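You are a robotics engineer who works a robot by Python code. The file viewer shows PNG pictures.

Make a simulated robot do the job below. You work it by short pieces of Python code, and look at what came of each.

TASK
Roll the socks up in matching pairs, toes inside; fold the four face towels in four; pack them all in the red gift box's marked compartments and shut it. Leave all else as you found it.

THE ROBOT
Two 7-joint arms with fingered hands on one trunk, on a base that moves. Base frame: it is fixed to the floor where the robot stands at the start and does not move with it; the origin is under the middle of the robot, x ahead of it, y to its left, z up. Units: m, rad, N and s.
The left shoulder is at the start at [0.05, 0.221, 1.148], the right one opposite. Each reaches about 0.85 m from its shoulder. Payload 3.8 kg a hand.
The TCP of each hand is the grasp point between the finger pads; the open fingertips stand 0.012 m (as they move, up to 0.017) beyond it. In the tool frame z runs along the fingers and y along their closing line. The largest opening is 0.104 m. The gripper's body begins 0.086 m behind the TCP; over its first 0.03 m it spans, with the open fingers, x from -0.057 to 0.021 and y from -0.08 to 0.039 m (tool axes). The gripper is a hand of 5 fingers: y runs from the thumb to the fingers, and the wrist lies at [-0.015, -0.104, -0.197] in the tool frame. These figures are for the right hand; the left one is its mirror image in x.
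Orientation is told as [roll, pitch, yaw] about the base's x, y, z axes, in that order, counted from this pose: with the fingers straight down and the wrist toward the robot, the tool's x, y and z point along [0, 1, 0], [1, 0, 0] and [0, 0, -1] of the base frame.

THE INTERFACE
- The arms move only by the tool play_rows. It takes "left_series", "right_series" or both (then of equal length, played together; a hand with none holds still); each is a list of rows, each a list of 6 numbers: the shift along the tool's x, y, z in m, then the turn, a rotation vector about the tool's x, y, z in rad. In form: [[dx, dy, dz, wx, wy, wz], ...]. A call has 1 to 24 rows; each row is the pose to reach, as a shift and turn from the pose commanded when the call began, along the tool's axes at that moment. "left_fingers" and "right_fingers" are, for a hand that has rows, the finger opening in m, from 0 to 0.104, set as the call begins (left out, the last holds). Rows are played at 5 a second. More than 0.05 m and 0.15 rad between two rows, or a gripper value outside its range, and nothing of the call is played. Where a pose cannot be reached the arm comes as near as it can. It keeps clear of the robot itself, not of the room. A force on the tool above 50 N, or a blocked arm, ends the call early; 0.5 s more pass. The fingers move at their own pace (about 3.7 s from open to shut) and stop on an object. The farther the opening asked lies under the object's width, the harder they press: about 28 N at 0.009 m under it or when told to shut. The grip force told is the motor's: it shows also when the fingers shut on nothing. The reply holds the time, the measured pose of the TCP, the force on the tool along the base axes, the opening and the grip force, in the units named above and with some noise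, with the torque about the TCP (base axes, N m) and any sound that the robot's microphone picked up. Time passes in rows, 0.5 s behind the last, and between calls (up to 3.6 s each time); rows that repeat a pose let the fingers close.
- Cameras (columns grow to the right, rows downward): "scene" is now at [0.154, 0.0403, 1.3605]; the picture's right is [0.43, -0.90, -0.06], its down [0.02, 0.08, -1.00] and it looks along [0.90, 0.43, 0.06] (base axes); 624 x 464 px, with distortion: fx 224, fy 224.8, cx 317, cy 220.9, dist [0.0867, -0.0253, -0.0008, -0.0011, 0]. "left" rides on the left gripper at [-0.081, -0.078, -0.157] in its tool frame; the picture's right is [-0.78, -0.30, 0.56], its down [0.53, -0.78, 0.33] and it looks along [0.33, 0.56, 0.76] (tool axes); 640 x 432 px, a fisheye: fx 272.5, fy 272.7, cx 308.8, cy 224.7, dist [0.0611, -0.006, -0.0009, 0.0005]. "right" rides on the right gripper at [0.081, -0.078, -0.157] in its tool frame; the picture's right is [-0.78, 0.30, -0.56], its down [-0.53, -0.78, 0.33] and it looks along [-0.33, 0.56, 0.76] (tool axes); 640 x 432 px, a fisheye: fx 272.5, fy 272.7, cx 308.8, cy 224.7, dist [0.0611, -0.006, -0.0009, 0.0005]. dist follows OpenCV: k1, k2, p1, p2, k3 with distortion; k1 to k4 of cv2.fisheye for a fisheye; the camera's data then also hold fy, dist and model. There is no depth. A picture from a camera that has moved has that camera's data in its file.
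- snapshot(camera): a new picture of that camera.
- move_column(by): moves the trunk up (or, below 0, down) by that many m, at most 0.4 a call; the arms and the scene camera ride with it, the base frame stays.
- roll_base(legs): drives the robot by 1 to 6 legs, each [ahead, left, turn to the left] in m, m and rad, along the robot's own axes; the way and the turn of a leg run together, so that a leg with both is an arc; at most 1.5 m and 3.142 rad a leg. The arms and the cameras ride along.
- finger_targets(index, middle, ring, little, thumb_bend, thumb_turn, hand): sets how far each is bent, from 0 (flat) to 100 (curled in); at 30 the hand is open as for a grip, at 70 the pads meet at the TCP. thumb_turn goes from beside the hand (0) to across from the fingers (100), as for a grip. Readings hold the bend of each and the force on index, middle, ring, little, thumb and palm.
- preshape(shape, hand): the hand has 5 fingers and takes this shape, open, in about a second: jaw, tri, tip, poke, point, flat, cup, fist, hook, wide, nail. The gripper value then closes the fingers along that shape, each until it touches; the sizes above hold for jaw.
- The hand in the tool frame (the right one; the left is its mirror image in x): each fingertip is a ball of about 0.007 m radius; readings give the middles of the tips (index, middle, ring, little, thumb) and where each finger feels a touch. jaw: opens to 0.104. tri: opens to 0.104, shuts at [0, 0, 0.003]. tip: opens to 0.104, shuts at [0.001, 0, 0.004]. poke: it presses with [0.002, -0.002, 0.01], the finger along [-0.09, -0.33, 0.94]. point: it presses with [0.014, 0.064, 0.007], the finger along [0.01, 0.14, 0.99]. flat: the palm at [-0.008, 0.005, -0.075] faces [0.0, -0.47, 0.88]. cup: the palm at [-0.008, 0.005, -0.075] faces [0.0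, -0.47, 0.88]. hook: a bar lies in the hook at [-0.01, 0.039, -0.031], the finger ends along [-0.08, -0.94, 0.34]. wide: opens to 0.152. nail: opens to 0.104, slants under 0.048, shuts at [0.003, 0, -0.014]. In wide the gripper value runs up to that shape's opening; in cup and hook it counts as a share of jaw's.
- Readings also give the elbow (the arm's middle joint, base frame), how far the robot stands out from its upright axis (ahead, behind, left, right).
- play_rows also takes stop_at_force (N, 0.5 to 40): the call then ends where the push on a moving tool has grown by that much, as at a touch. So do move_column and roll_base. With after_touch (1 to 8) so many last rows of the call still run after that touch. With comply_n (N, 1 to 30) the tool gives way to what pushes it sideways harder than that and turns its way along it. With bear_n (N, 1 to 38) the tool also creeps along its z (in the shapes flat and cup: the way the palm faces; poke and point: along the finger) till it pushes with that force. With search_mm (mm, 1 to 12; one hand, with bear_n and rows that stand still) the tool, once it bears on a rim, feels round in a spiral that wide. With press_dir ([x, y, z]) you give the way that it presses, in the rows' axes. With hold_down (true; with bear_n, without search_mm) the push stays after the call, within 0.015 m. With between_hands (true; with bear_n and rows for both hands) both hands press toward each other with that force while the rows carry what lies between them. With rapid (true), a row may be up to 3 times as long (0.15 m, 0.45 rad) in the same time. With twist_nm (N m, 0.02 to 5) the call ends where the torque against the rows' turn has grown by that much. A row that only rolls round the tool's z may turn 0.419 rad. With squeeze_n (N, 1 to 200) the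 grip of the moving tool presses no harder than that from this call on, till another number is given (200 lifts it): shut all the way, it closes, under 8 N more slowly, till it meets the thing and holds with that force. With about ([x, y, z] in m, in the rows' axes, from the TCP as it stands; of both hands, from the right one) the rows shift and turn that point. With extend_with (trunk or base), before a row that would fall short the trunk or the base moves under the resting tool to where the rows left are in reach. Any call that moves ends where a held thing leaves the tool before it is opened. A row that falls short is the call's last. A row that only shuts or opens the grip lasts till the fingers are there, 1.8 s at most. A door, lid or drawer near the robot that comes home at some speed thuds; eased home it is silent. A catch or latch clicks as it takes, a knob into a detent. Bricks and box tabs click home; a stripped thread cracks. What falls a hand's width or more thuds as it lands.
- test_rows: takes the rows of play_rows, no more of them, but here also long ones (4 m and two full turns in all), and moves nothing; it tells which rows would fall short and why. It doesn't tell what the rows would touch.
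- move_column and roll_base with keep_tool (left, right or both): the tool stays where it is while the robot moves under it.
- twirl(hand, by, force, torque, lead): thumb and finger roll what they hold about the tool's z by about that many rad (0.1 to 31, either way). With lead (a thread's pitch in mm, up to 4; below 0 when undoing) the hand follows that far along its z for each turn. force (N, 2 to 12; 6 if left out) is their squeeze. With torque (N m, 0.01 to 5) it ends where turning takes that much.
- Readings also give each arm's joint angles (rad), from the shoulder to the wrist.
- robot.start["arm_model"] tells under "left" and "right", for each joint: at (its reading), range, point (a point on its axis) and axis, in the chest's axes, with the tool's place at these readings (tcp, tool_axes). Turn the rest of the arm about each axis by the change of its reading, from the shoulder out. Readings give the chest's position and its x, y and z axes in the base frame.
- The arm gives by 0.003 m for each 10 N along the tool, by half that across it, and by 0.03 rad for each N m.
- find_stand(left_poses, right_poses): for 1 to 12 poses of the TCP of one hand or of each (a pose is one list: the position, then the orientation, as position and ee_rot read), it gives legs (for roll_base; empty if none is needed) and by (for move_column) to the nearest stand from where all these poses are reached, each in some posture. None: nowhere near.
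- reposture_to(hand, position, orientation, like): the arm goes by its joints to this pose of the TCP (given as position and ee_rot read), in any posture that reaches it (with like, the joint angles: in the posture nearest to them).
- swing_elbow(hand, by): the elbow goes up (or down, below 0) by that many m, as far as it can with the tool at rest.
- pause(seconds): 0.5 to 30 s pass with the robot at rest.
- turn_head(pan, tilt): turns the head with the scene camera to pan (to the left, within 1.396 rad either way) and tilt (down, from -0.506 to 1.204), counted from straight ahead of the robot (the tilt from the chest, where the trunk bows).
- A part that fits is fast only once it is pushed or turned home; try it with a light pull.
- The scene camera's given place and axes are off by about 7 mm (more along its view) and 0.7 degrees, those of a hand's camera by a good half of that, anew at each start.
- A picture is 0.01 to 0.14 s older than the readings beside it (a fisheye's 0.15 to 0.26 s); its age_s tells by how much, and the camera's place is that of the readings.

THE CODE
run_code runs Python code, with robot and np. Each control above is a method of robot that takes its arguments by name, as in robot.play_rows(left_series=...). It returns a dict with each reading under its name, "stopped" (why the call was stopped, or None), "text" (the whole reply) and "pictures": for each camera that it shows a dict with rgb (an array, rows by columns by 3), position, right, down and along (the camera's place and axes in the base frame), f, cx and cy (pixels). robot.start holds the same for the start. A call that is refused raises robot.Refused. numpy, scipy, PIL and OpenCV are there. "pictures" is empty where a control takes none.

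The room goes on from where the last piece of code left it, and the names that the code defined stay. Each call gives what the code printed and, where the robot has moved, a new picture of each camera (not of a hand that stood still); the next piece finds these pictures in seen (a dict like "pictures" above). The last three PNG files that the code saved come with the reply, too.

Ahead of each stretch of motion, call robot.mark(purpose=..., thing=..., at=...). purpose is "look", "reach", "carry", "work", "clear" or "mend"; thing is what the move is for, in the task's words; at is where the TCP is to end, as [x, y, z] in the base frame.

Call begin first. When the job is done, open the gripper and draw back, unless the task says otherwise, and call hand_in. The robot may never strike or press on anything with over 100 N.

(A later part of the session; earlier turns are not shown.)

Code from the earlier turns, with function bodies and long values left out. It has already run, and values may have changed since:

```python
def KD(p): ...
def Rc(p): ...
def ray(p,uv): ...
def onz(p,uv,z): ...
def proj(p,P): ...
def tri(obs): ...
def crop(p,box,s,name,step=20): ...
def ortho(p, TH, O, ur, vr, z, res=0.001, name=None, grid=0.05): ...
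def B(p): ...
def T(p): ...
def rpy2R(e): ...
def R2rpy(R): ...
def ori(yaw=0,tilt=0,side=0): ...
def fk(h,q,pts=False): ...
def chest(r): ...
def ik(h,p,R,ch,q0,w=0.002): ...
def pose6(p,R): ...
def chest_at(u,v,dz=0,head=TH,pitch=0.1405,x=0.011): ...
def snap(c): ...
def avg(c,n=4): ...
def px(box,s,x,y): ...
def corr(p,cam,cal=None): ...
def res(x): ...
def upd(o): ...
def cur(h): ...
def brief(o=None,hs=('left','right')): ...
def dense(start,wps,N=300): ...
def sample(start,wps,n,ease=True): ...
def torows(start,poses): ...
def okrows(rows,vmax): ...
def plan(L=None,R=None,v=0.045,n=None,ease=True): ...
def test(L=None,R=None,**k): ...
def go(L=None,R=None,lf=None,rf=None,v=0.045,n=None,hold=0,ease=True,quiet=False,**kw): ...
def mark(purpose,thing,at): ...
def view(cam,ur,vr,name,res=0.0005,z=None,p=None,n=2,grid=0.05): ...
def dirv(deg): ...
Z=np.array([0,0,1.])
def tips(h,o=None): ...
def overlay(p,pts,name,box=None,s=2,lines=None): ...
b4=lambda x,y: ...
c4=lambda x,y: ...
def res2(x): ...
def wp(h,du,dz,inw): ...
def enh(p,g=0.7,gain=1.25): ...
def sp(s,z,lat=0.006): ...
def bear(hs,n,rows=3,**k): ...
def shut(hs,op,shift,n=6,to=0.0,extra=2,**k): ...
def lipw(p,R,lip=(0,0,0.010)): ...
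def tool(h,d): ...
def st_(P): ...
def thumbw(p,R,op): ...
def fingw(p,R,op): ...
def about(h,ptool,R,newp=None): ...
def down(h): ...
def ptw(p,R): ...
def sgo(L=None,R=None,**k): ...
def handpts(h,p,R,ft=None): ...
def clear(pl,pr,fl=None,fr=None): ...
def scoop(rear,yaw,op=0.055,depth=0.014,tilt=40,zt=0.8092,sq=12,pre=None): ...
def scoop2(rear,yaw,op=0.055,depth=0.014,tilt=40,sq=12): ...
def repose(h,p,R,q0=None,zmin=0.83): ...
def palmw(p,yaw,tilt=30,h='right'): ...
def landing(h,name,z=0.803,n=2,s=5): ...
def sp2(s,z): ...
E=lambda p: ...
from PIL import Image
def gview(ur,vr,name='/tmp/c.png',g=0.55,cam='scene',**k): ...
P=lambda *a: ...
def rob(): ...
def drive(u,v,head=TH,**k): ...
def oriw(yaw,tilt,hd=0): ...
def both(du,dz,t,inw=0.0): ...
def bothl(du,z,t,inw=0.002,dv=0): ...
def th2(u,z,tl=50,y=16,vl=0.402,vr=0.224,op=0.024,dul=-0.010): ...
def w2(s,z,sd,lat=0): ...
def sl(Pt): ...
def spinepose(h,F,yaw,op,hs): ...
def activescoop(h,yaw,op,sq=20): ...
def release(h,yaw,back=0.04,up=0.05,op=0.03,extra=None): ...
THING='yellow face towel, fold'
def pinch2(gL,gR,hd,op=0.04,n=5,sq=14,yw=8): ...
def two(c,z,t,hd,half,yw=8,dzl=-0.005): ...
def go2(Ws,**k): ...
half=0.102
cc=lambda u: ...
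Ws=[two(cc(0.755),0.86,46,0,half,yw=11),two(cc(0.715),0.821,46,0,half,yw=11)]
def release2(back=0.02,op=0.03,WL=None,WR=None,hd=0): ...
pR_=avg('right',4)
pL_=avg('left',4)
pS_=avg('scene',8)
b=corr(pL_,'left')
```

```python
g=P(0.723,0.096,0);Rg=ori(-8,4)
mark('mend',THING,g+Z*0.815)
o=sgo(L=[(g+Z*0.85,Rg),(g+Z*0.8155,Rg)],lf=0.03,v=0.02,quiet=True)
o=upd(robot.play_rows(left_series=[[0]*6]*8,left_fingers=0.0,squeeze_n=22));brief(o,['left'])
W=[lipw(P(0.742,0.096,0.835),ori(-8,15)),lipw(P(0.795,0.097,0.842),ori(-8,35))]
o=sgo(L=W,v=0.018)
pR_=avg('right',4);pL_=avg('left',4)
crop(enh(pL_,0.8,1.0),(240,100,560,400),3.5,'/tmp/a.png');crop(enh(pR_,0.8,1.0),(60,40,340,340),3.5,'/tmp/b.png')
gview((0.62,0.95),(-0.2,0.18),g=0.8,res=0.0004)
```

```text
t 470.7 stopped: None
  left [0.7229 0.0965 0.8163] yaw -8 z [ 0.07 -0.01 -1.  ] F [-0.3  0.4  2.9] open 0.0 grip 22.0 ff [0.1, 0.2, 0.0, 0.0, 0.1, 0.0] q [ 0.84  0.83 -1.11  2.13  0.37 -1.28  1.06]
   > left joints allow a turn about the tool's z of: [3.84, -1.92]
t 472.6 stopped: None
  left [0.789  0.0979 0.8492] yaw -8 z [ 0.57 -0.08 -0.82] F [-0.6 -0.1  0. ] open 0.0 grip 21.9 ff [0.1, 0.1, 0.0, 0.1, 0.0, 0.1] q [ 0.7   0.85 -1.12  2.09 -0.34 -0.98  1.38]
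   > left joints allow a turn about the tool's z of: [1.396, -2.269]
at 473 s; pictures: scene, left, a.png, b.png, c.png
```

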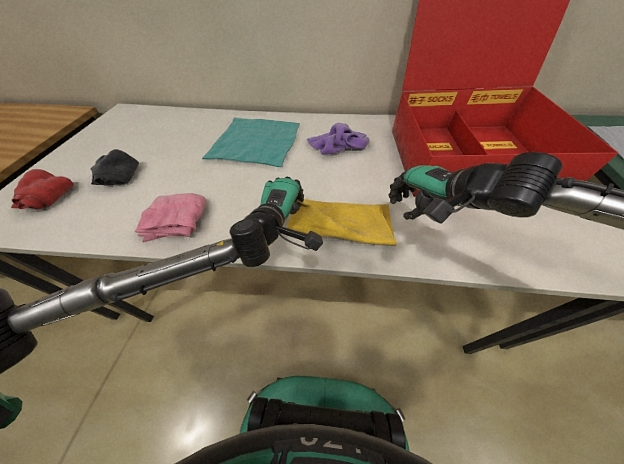

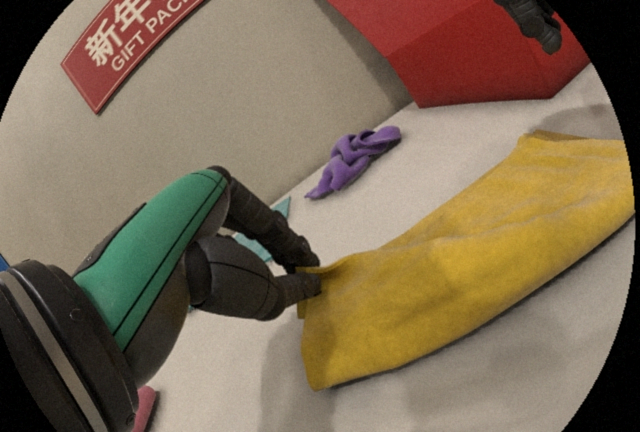

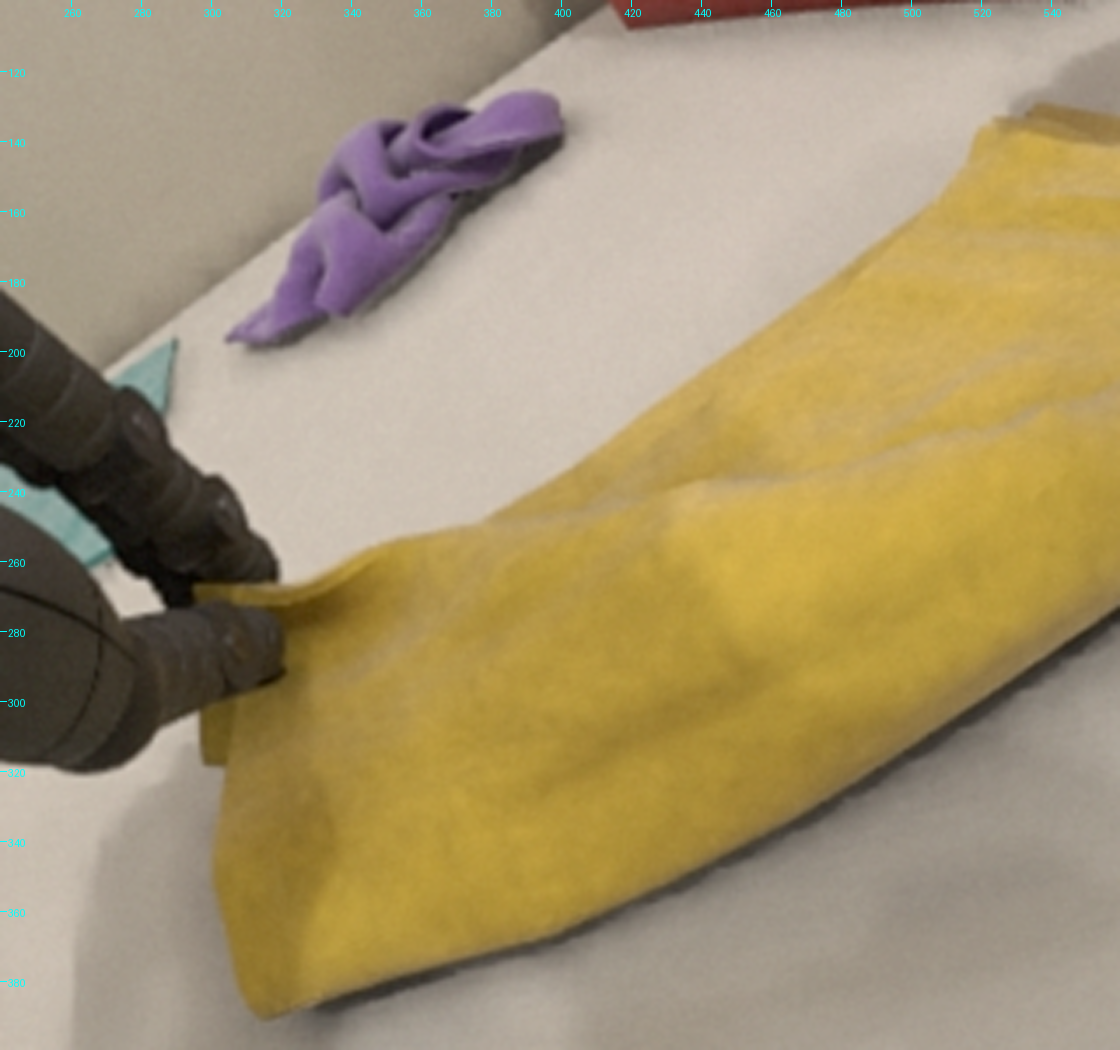

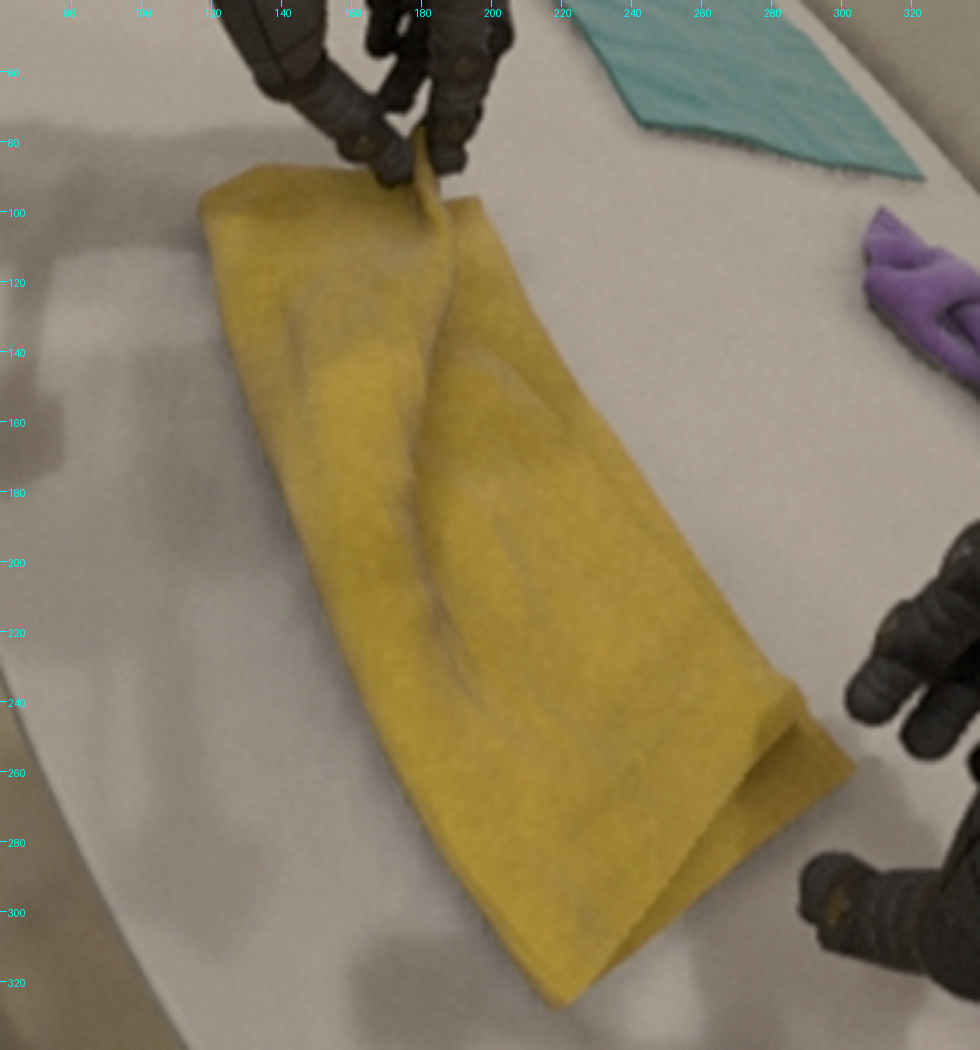

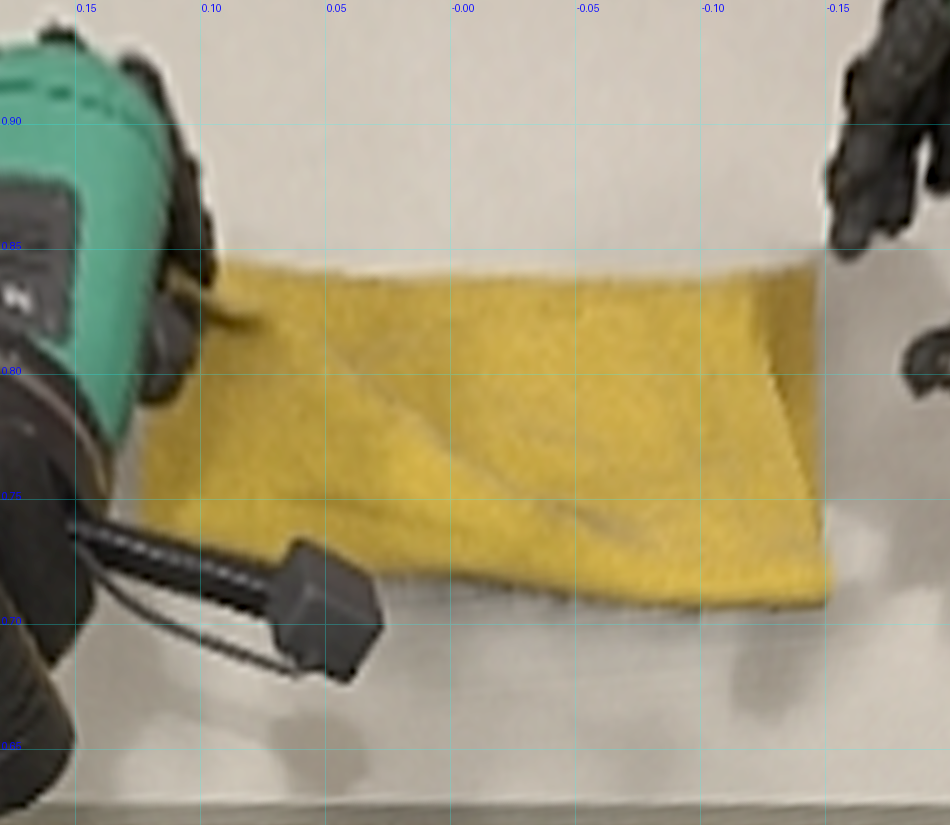

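```python
brief()
pR_=avg('right',6);pL_=avg('left',6);pS_=avg('scene',6)
s_=corr(pS_,'scene');a=corr(pR_,'right');b=corr(pL_,'left')
crop(enh(pL_,0.8,1.0),(260,230,420,400),6,'/tmp/a.png');crop(enh(pR_,0.8,1.0),(105,55,235,185),8,'/tmp/b.png',step=10)
print('spine left',T(tri([(b,(315,389)),(a,(117,98))])[0]).round(3))
print('low corner',T(onz(a,(196,97),0.803)).round(3))
overlay(enh(pL_,0.8,1.0),np.array([[0.851,0.123,0.80],[0.80,0.12,0.80],[0.75,0.118,0.80]]),'/tmp/c.png',(260,230,420,400),5)
```

```text
t 472.6 stopped: None
  left [0.789  0.0979 0.8492] yaw -8 z [ 0.57 -0.08 -0.82] F [-0.6 -0.1  0. ] open 0.0 grip 21.9 ff [0.1, 0.1, 0.0, 0.1, 0.0, 0.1] q [ 0.7   0.85 -1.12  2.09 -0.34 -0.98  1.38]
  right [ 0.7603 -0.1503  0.8895] yaw 30 z [ 0.18  0.1  -0.98] F [ 0.1 -0.3  0.5] open 0.031 grip 0.1 ff [0.0, 0.0, 0.1, 0.0, 0.1, 0.0] q [ 1.38  1.17 -1.48  2.12  0.84 -0.71  0.69]
   > left joints allow a turn about the tool's z of: [1.396, -2.269]
spine left [0.747 0.137 0.792]
low corner [[0.858 0.121 0.803]]
at 473 s; pictures: a.png, b.png, c.png
```

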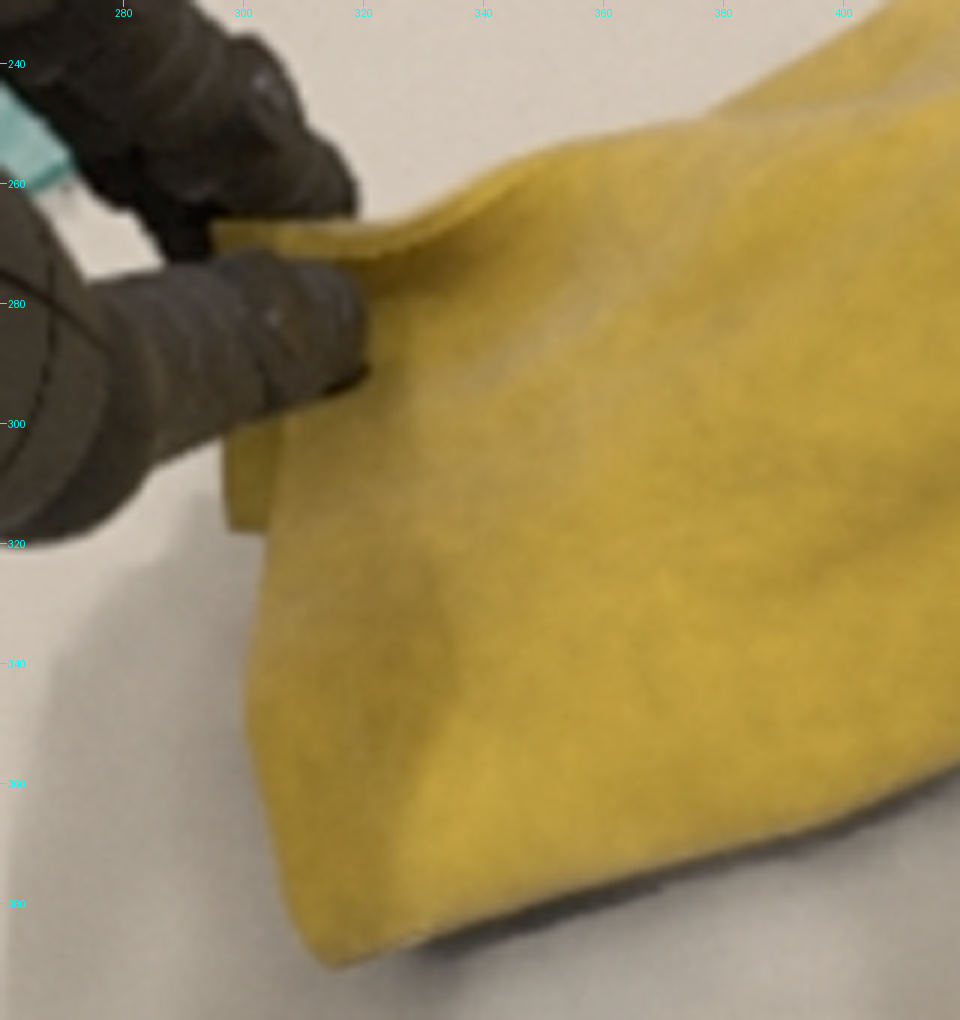

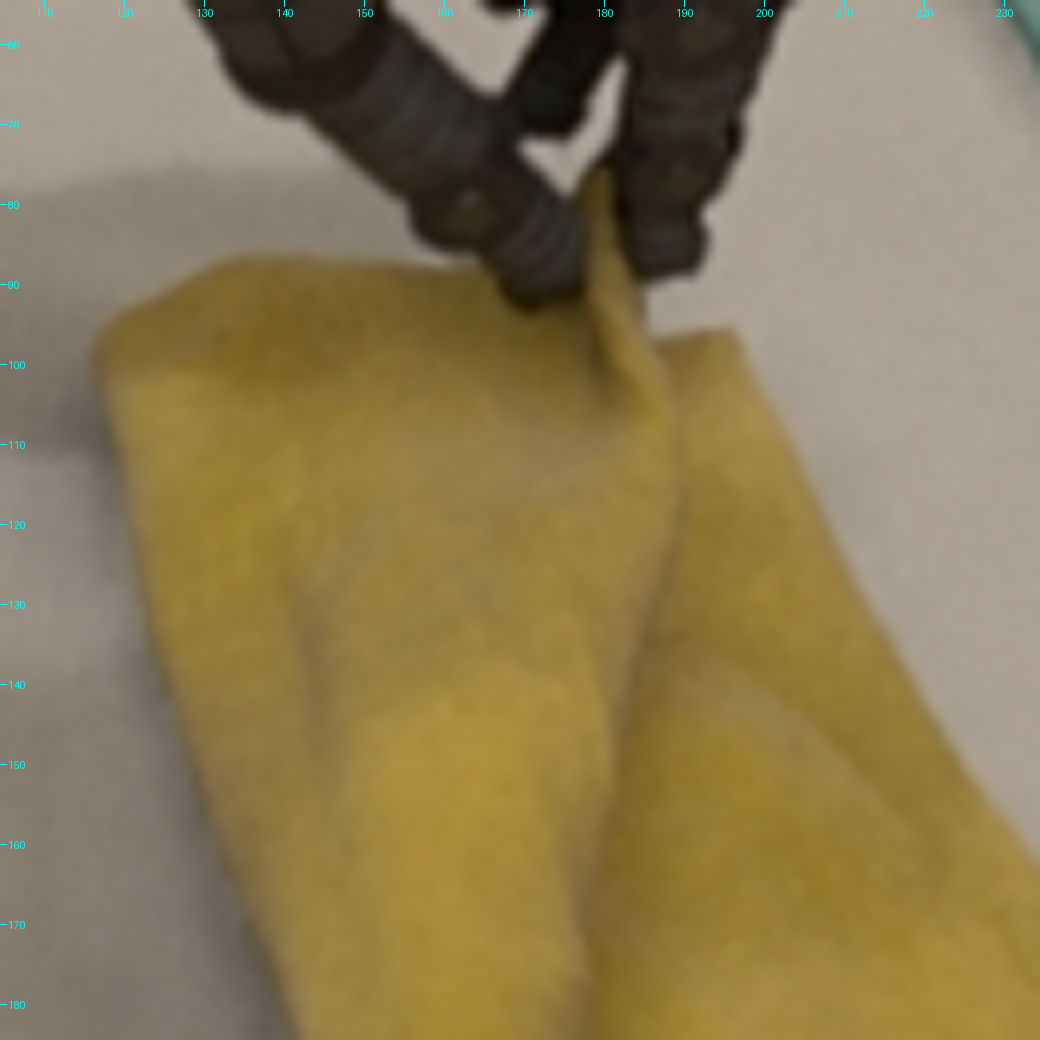

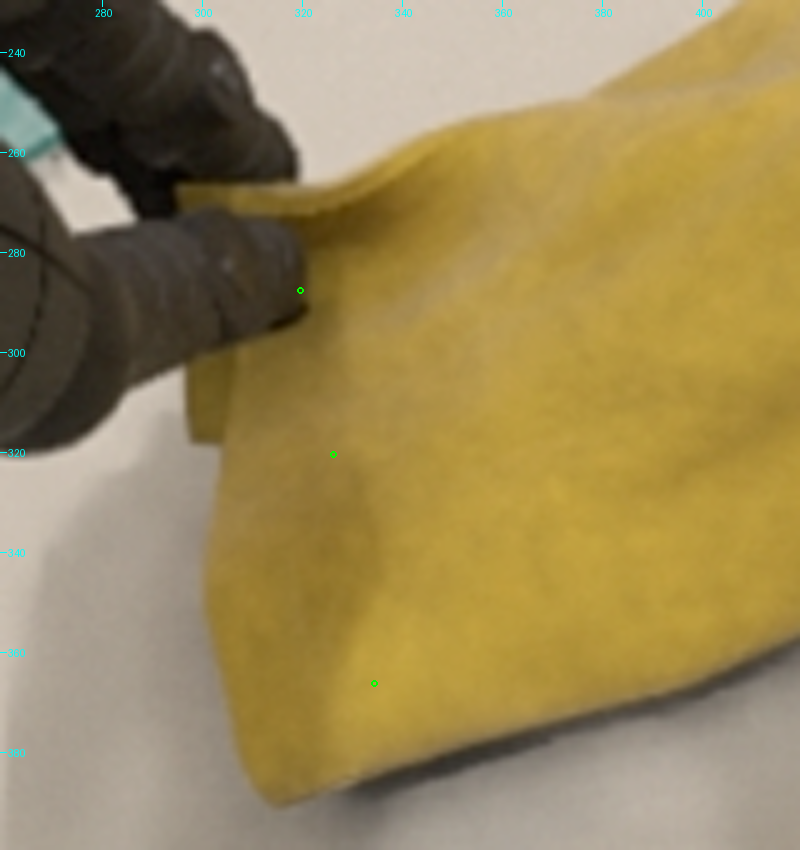

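```python
W=[lipw(P(0.802,0.092,0.858),ori(-8,48)),lipw(P(0.786,0.090,0.836),ori(-8,55)),lipw(P(0.768,0.088,0.817),ori(-8,55))]
mark('mend',THING,W[-1][0])
o=sgo(L=W,v=0.012)
pR_=avg('right',5);pL_=avg('left',4)
crop(enh(pL_,0.8,1.0),(240,200,460,400),5,'/tmp/a.png');crop(enh(pR_,0.8,1.0),(80,50,320,340),4,'/tmp/b.png')
gview((0.62,0.95),(-0.2,0.18),g=0.8,res=0.0004)
```

```text
t 476.5 stopped: None
  left [0.7604 0.0884 0.823 ] yaw -8 z [ 0.81 -0.11 -0.58] F [-0.1  0.1  0.1] open 0.0 grip 21.4 ff [0.1, 0.0, 0.0, 0.1, 0.1, 0.0] q [ 0.47  0.79 -1.17  1.96 -1.14 -0.98  1.84]
   > left joints allow a turn about the tool's z of: [2.094, -2.618]
at 477 s; pictures: scene, left, a.png, b.png, c.png
```

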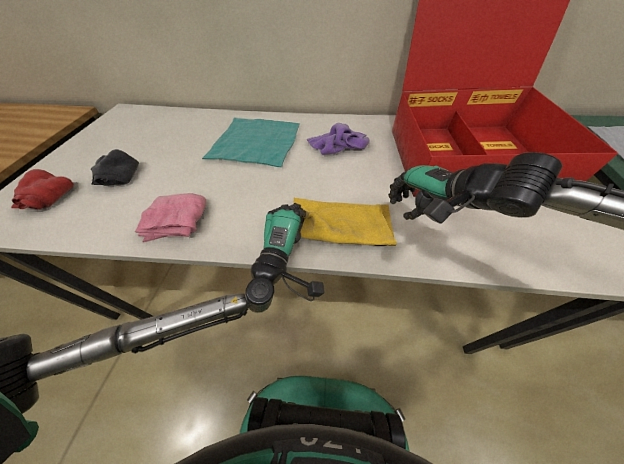

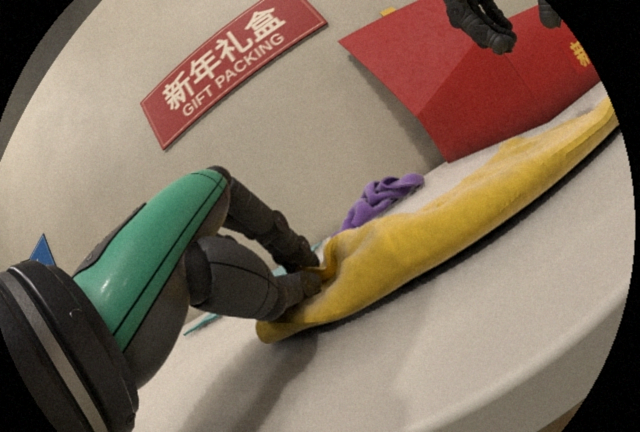

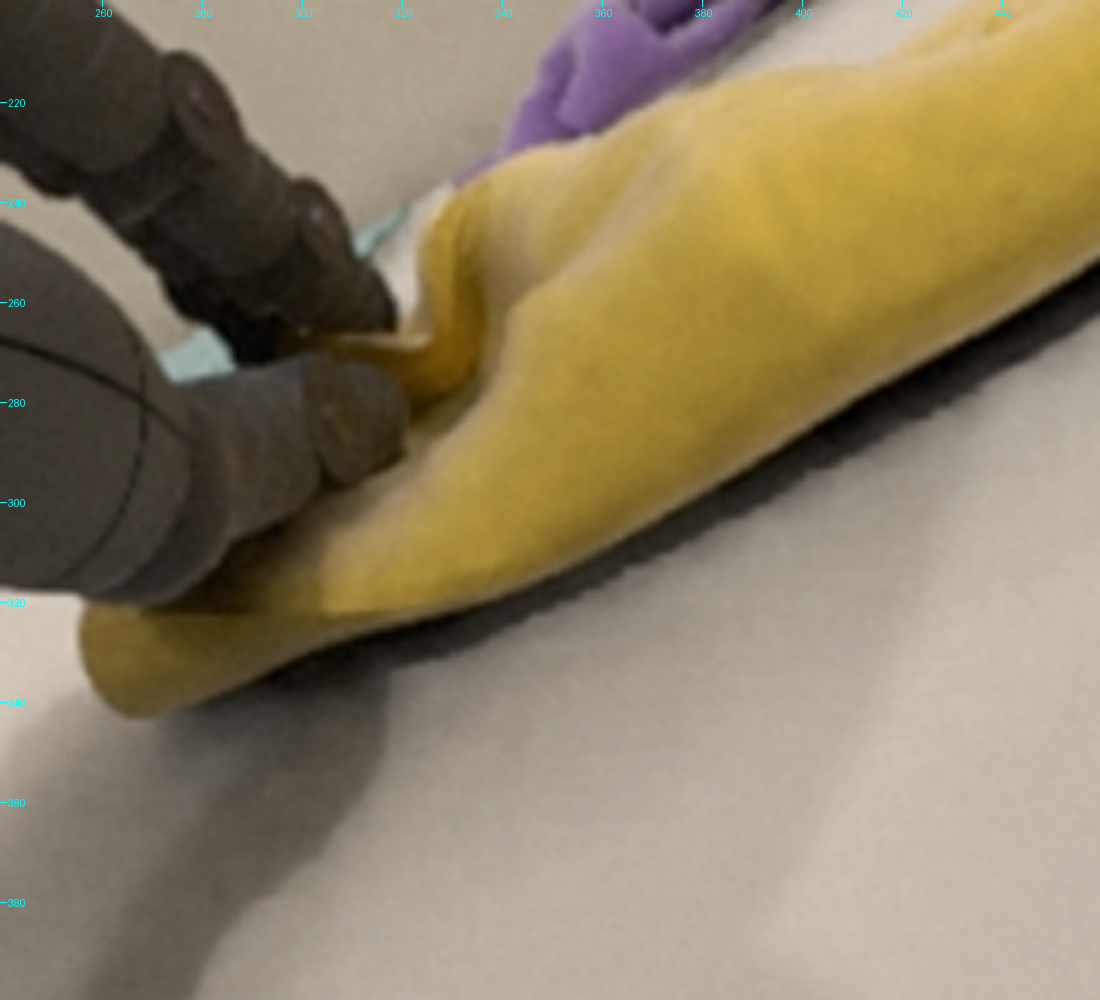

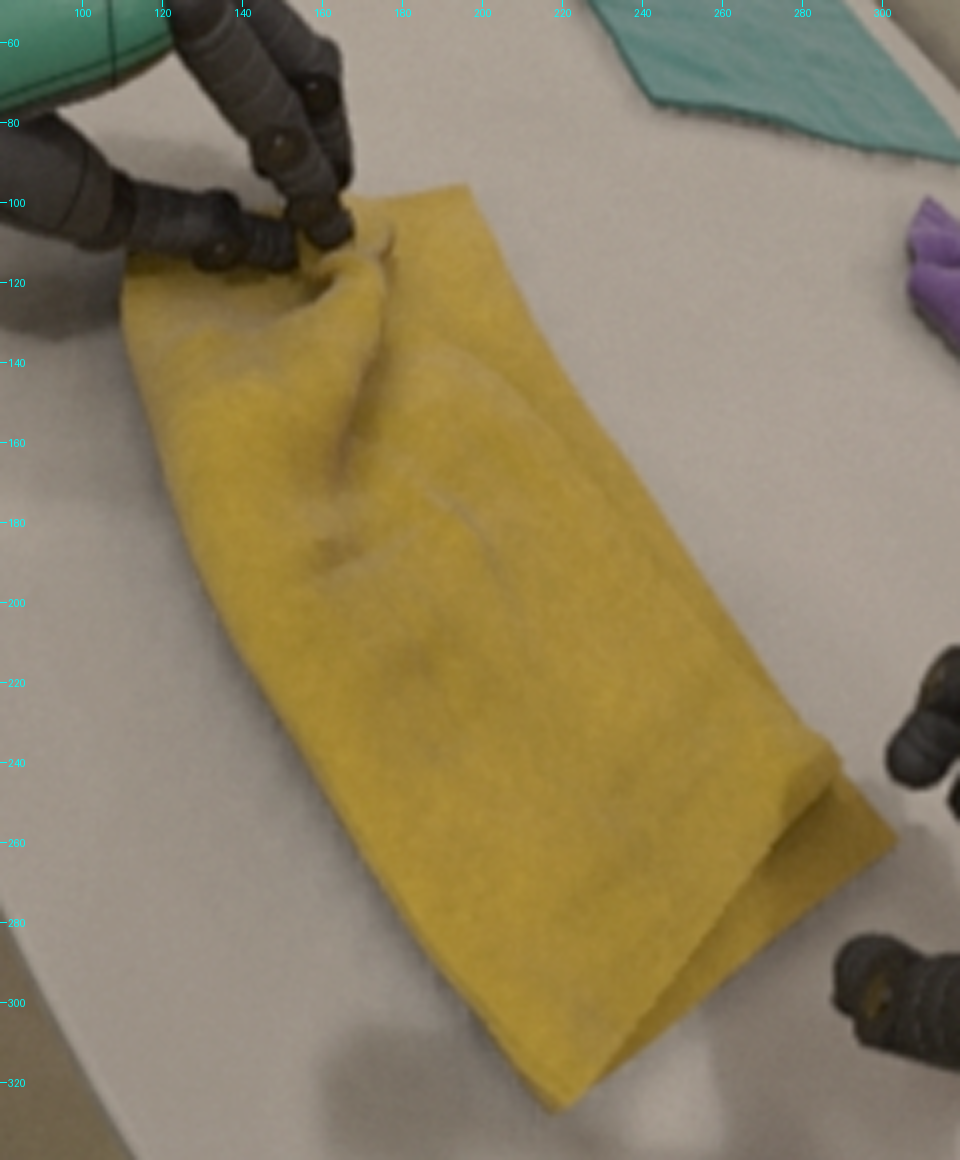

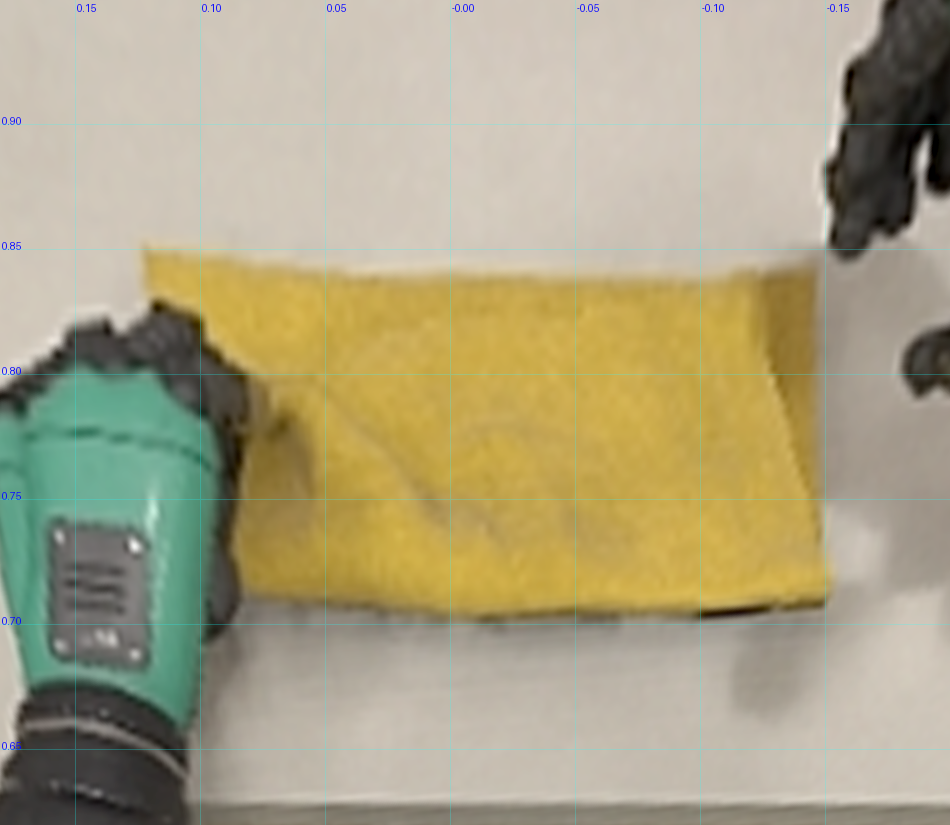

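```python
gview((0.62,0.95),(-0.25,0.25),name='/tmp/c.png')
```

```text
at 477 s; pictures: c.png
```

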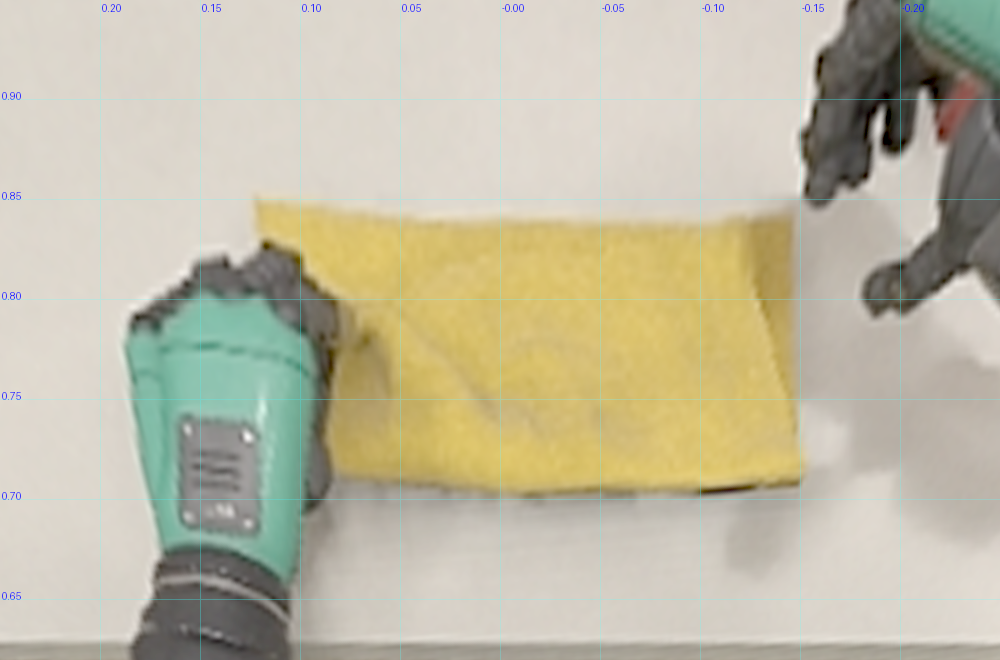

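```python
pl=avg('left',4);pr=avg('right',4);ps=avg('scene',4)
crop(enh(pl),(120,110,520,400),3,'/tmp/a.png')
crop(enh(pr),(0,100,420,400),3,'/tmp/b.png')
Image.fromarray(ps['rgb']).resize((1248,928)).save('/tmp/c.png')
print(cur('left')[0],tips('left'))
```

```text
[0.7604 0.0884 0.823 ] [[0.7674 0.0822 0.8247]
 [0.7677 0.0936 0.8227]
 [0.7646 0.1163 0.8231]
 [0.7572 0.1329 0.8321]
 [0.7586 0.0879 0.8137]]
at 477 s; pictures: a.png, b.png, c.png
```

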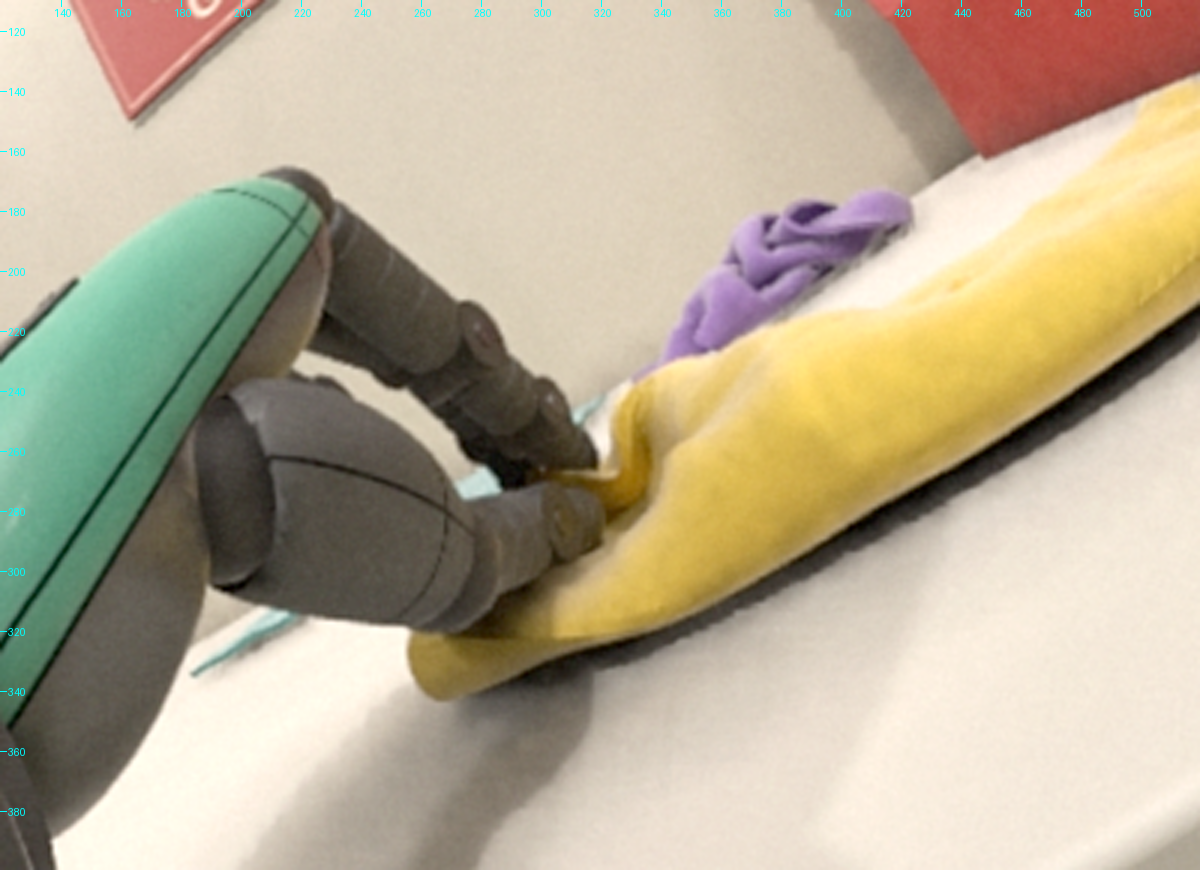

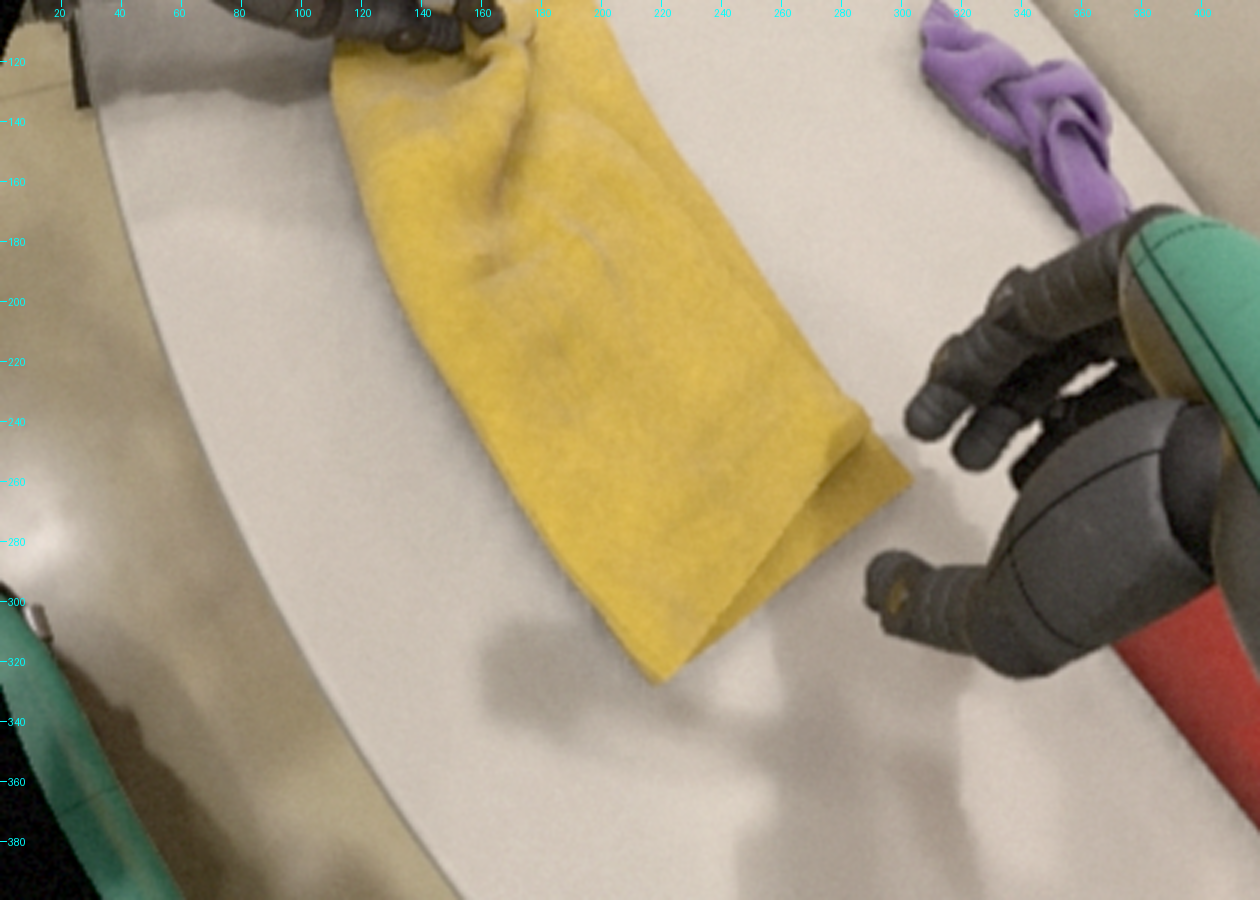

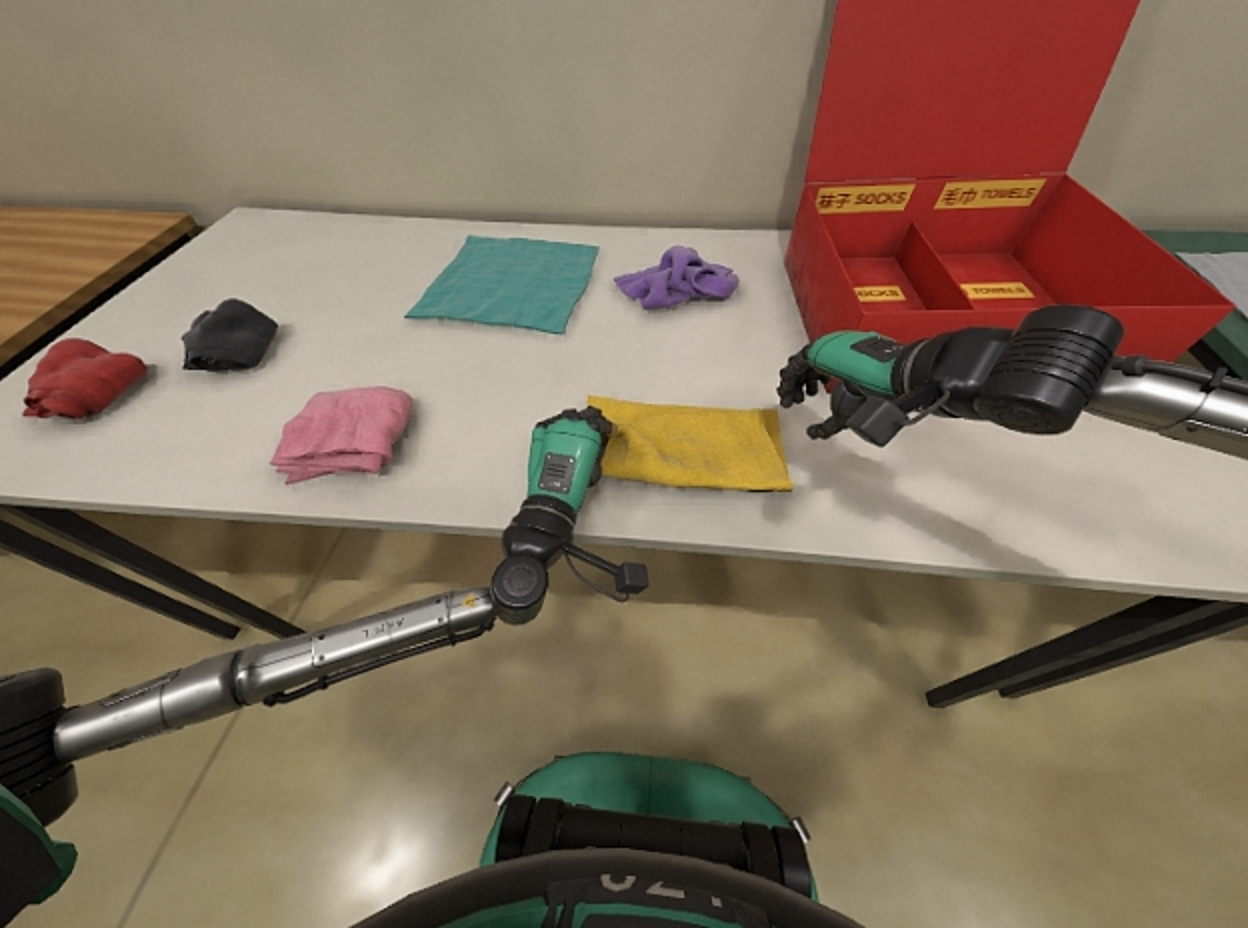

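```python
o=release('left',-8,extra=[(P(0.72,0.13,0.89),ori(-15,30))])
gview((0.62,0.95),(-0.25,0.25),name='/tmp/c.png',g=0.8)
pl=avg('left',4);pr=avg('right',4)
crop(enh(pl),(200,110,600,400),3,'/tmp/a.png')
crop(enh(pr),(60,20,360,260),4,'/tmp/b.png')
```

```text
t 479.2 stopped: None
  left [0.7197 0.1301 0.8905] yaw -15 z [ 0.49 -0.13 -0.86] F [-0.4 -0.2 -0.2] open 0.0316 grip 0.0 ff [0.0, 0.0, 0.0, 0.0, 0.0, 0.0] q [ 0.66  1.19 -1.03  2.4  -0.1  -0.9   1.31]
   > left joints allow a turn about the tool's z of: [0.698, -1.92]
at 479 s; pictures: scene, left, c.png, a.png, b.png
```

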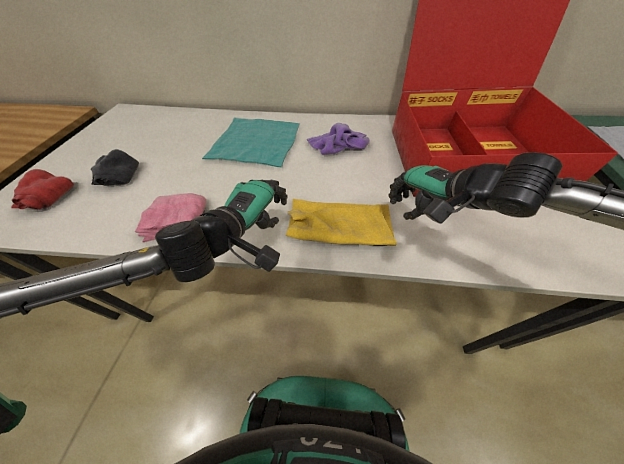

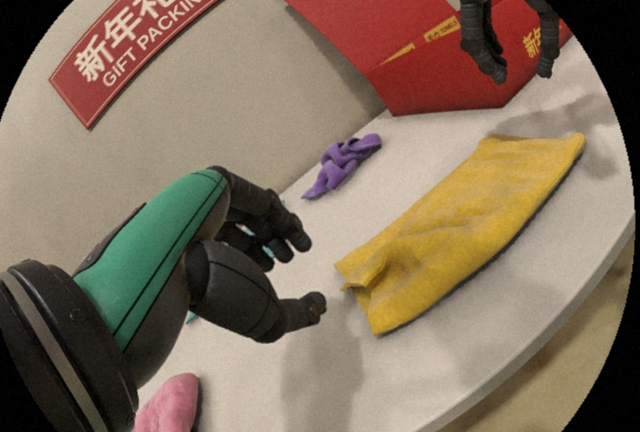

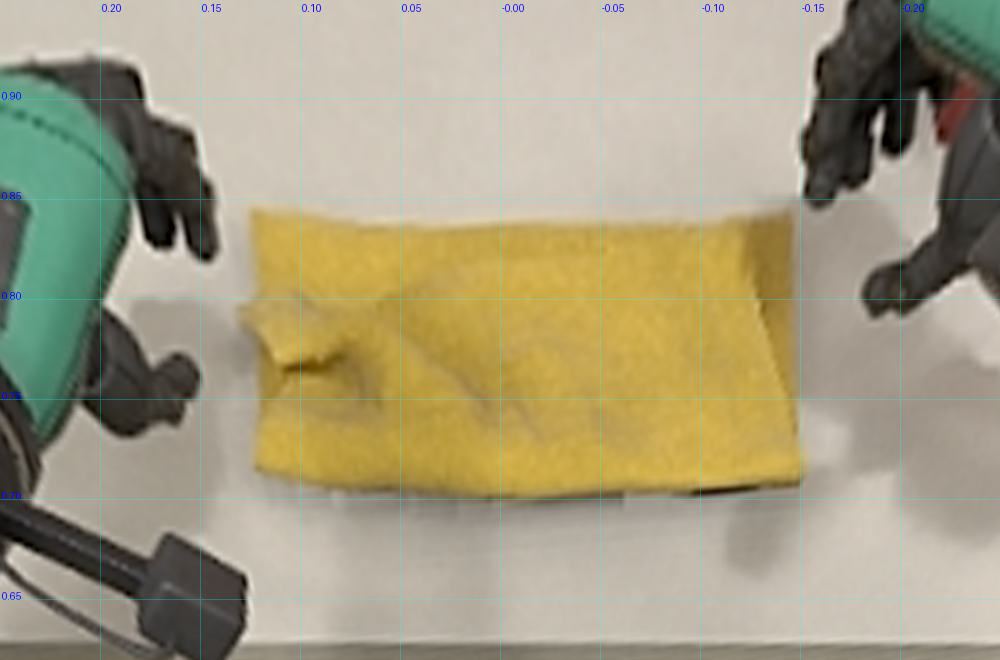

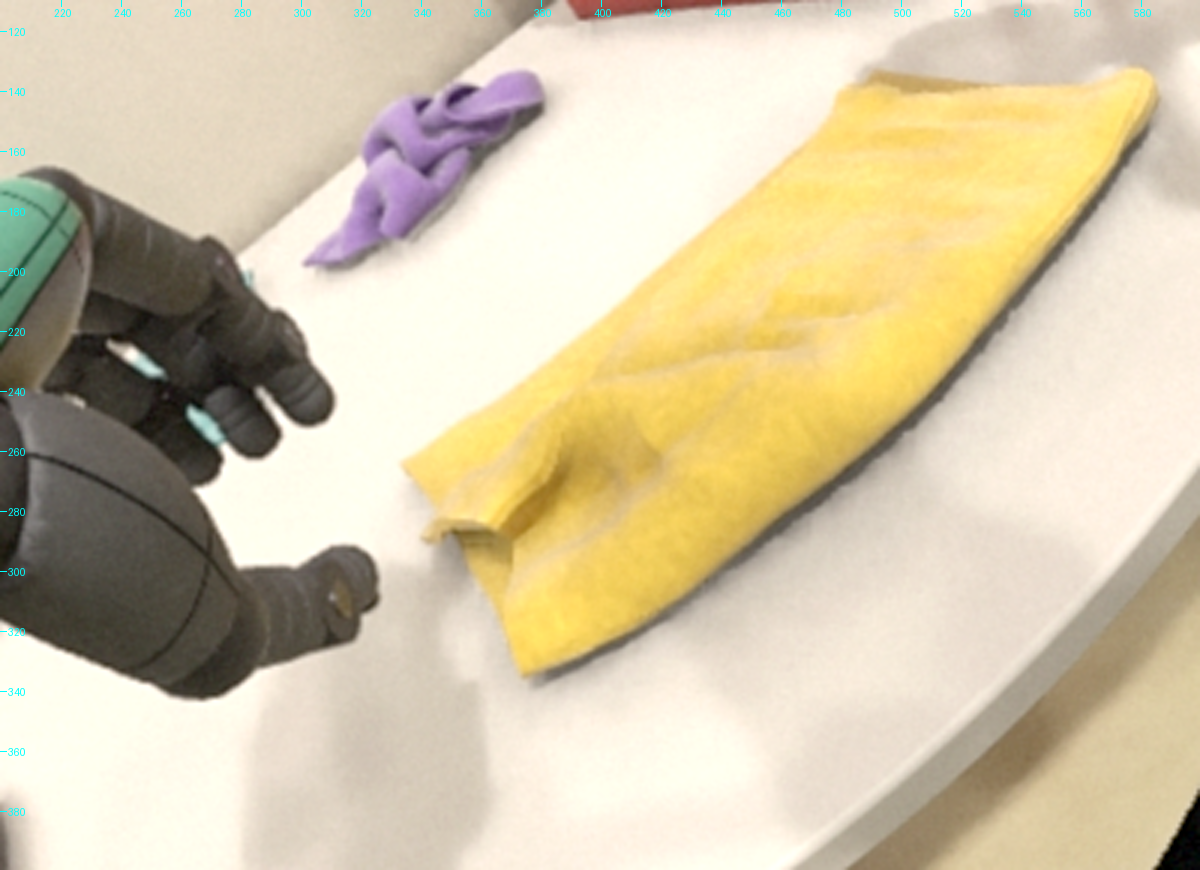

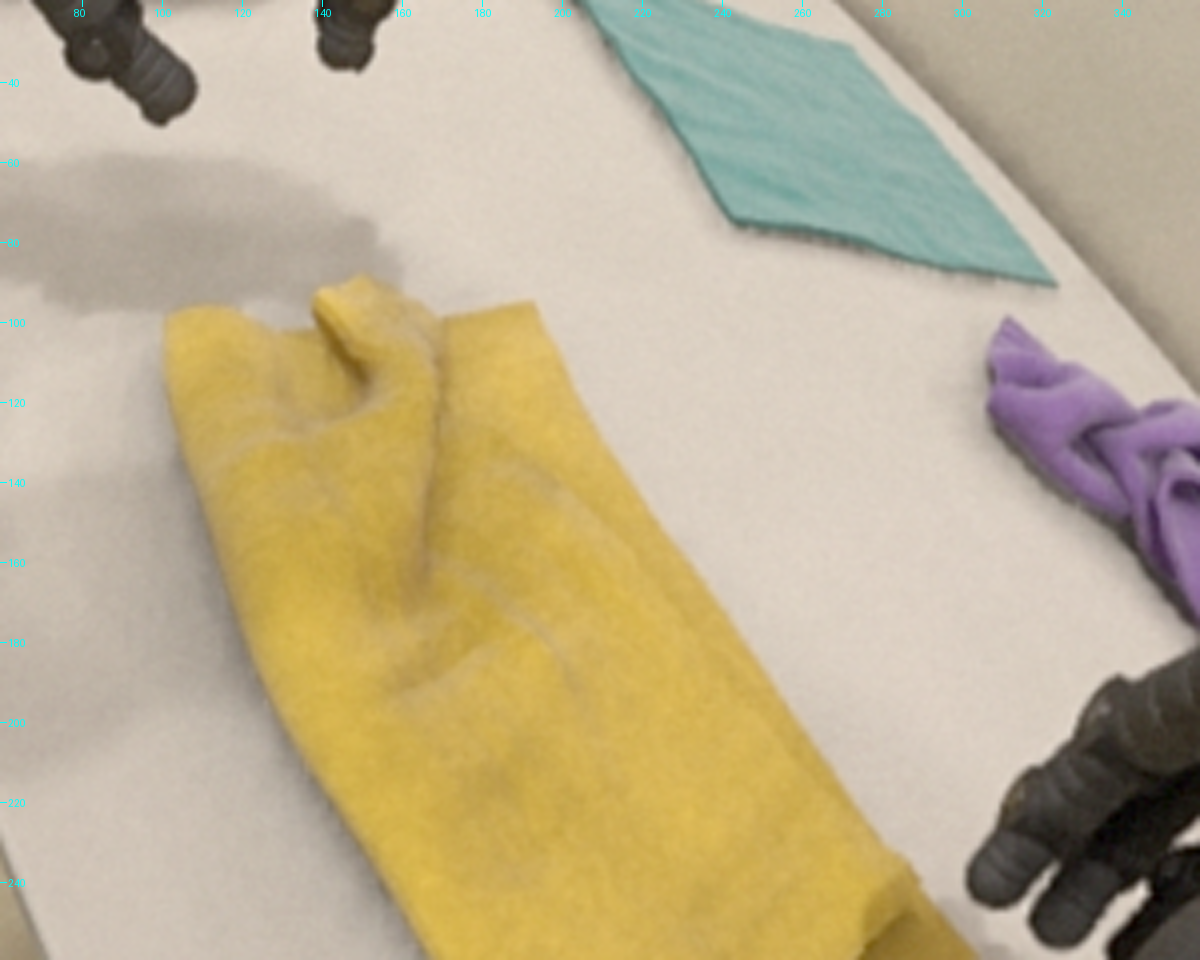

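```python
pl=corr(avg('left',6),'left');pr=corr(avg('right',6),'right');ps=corr(avg('scene',8),'scene')
crop(enh(pl),(320,220,440,345),8,'/tmp/a.png',step=10)
crop(enh(pr),(90,70,220,190),8,'/tmp/b.png',step=10)
crop(enh(ps),(275,185,345,250),14,'/tmp/c.png',step=10)
```

```text
at 479 s; pictures: a.png, b.png, c.png
```

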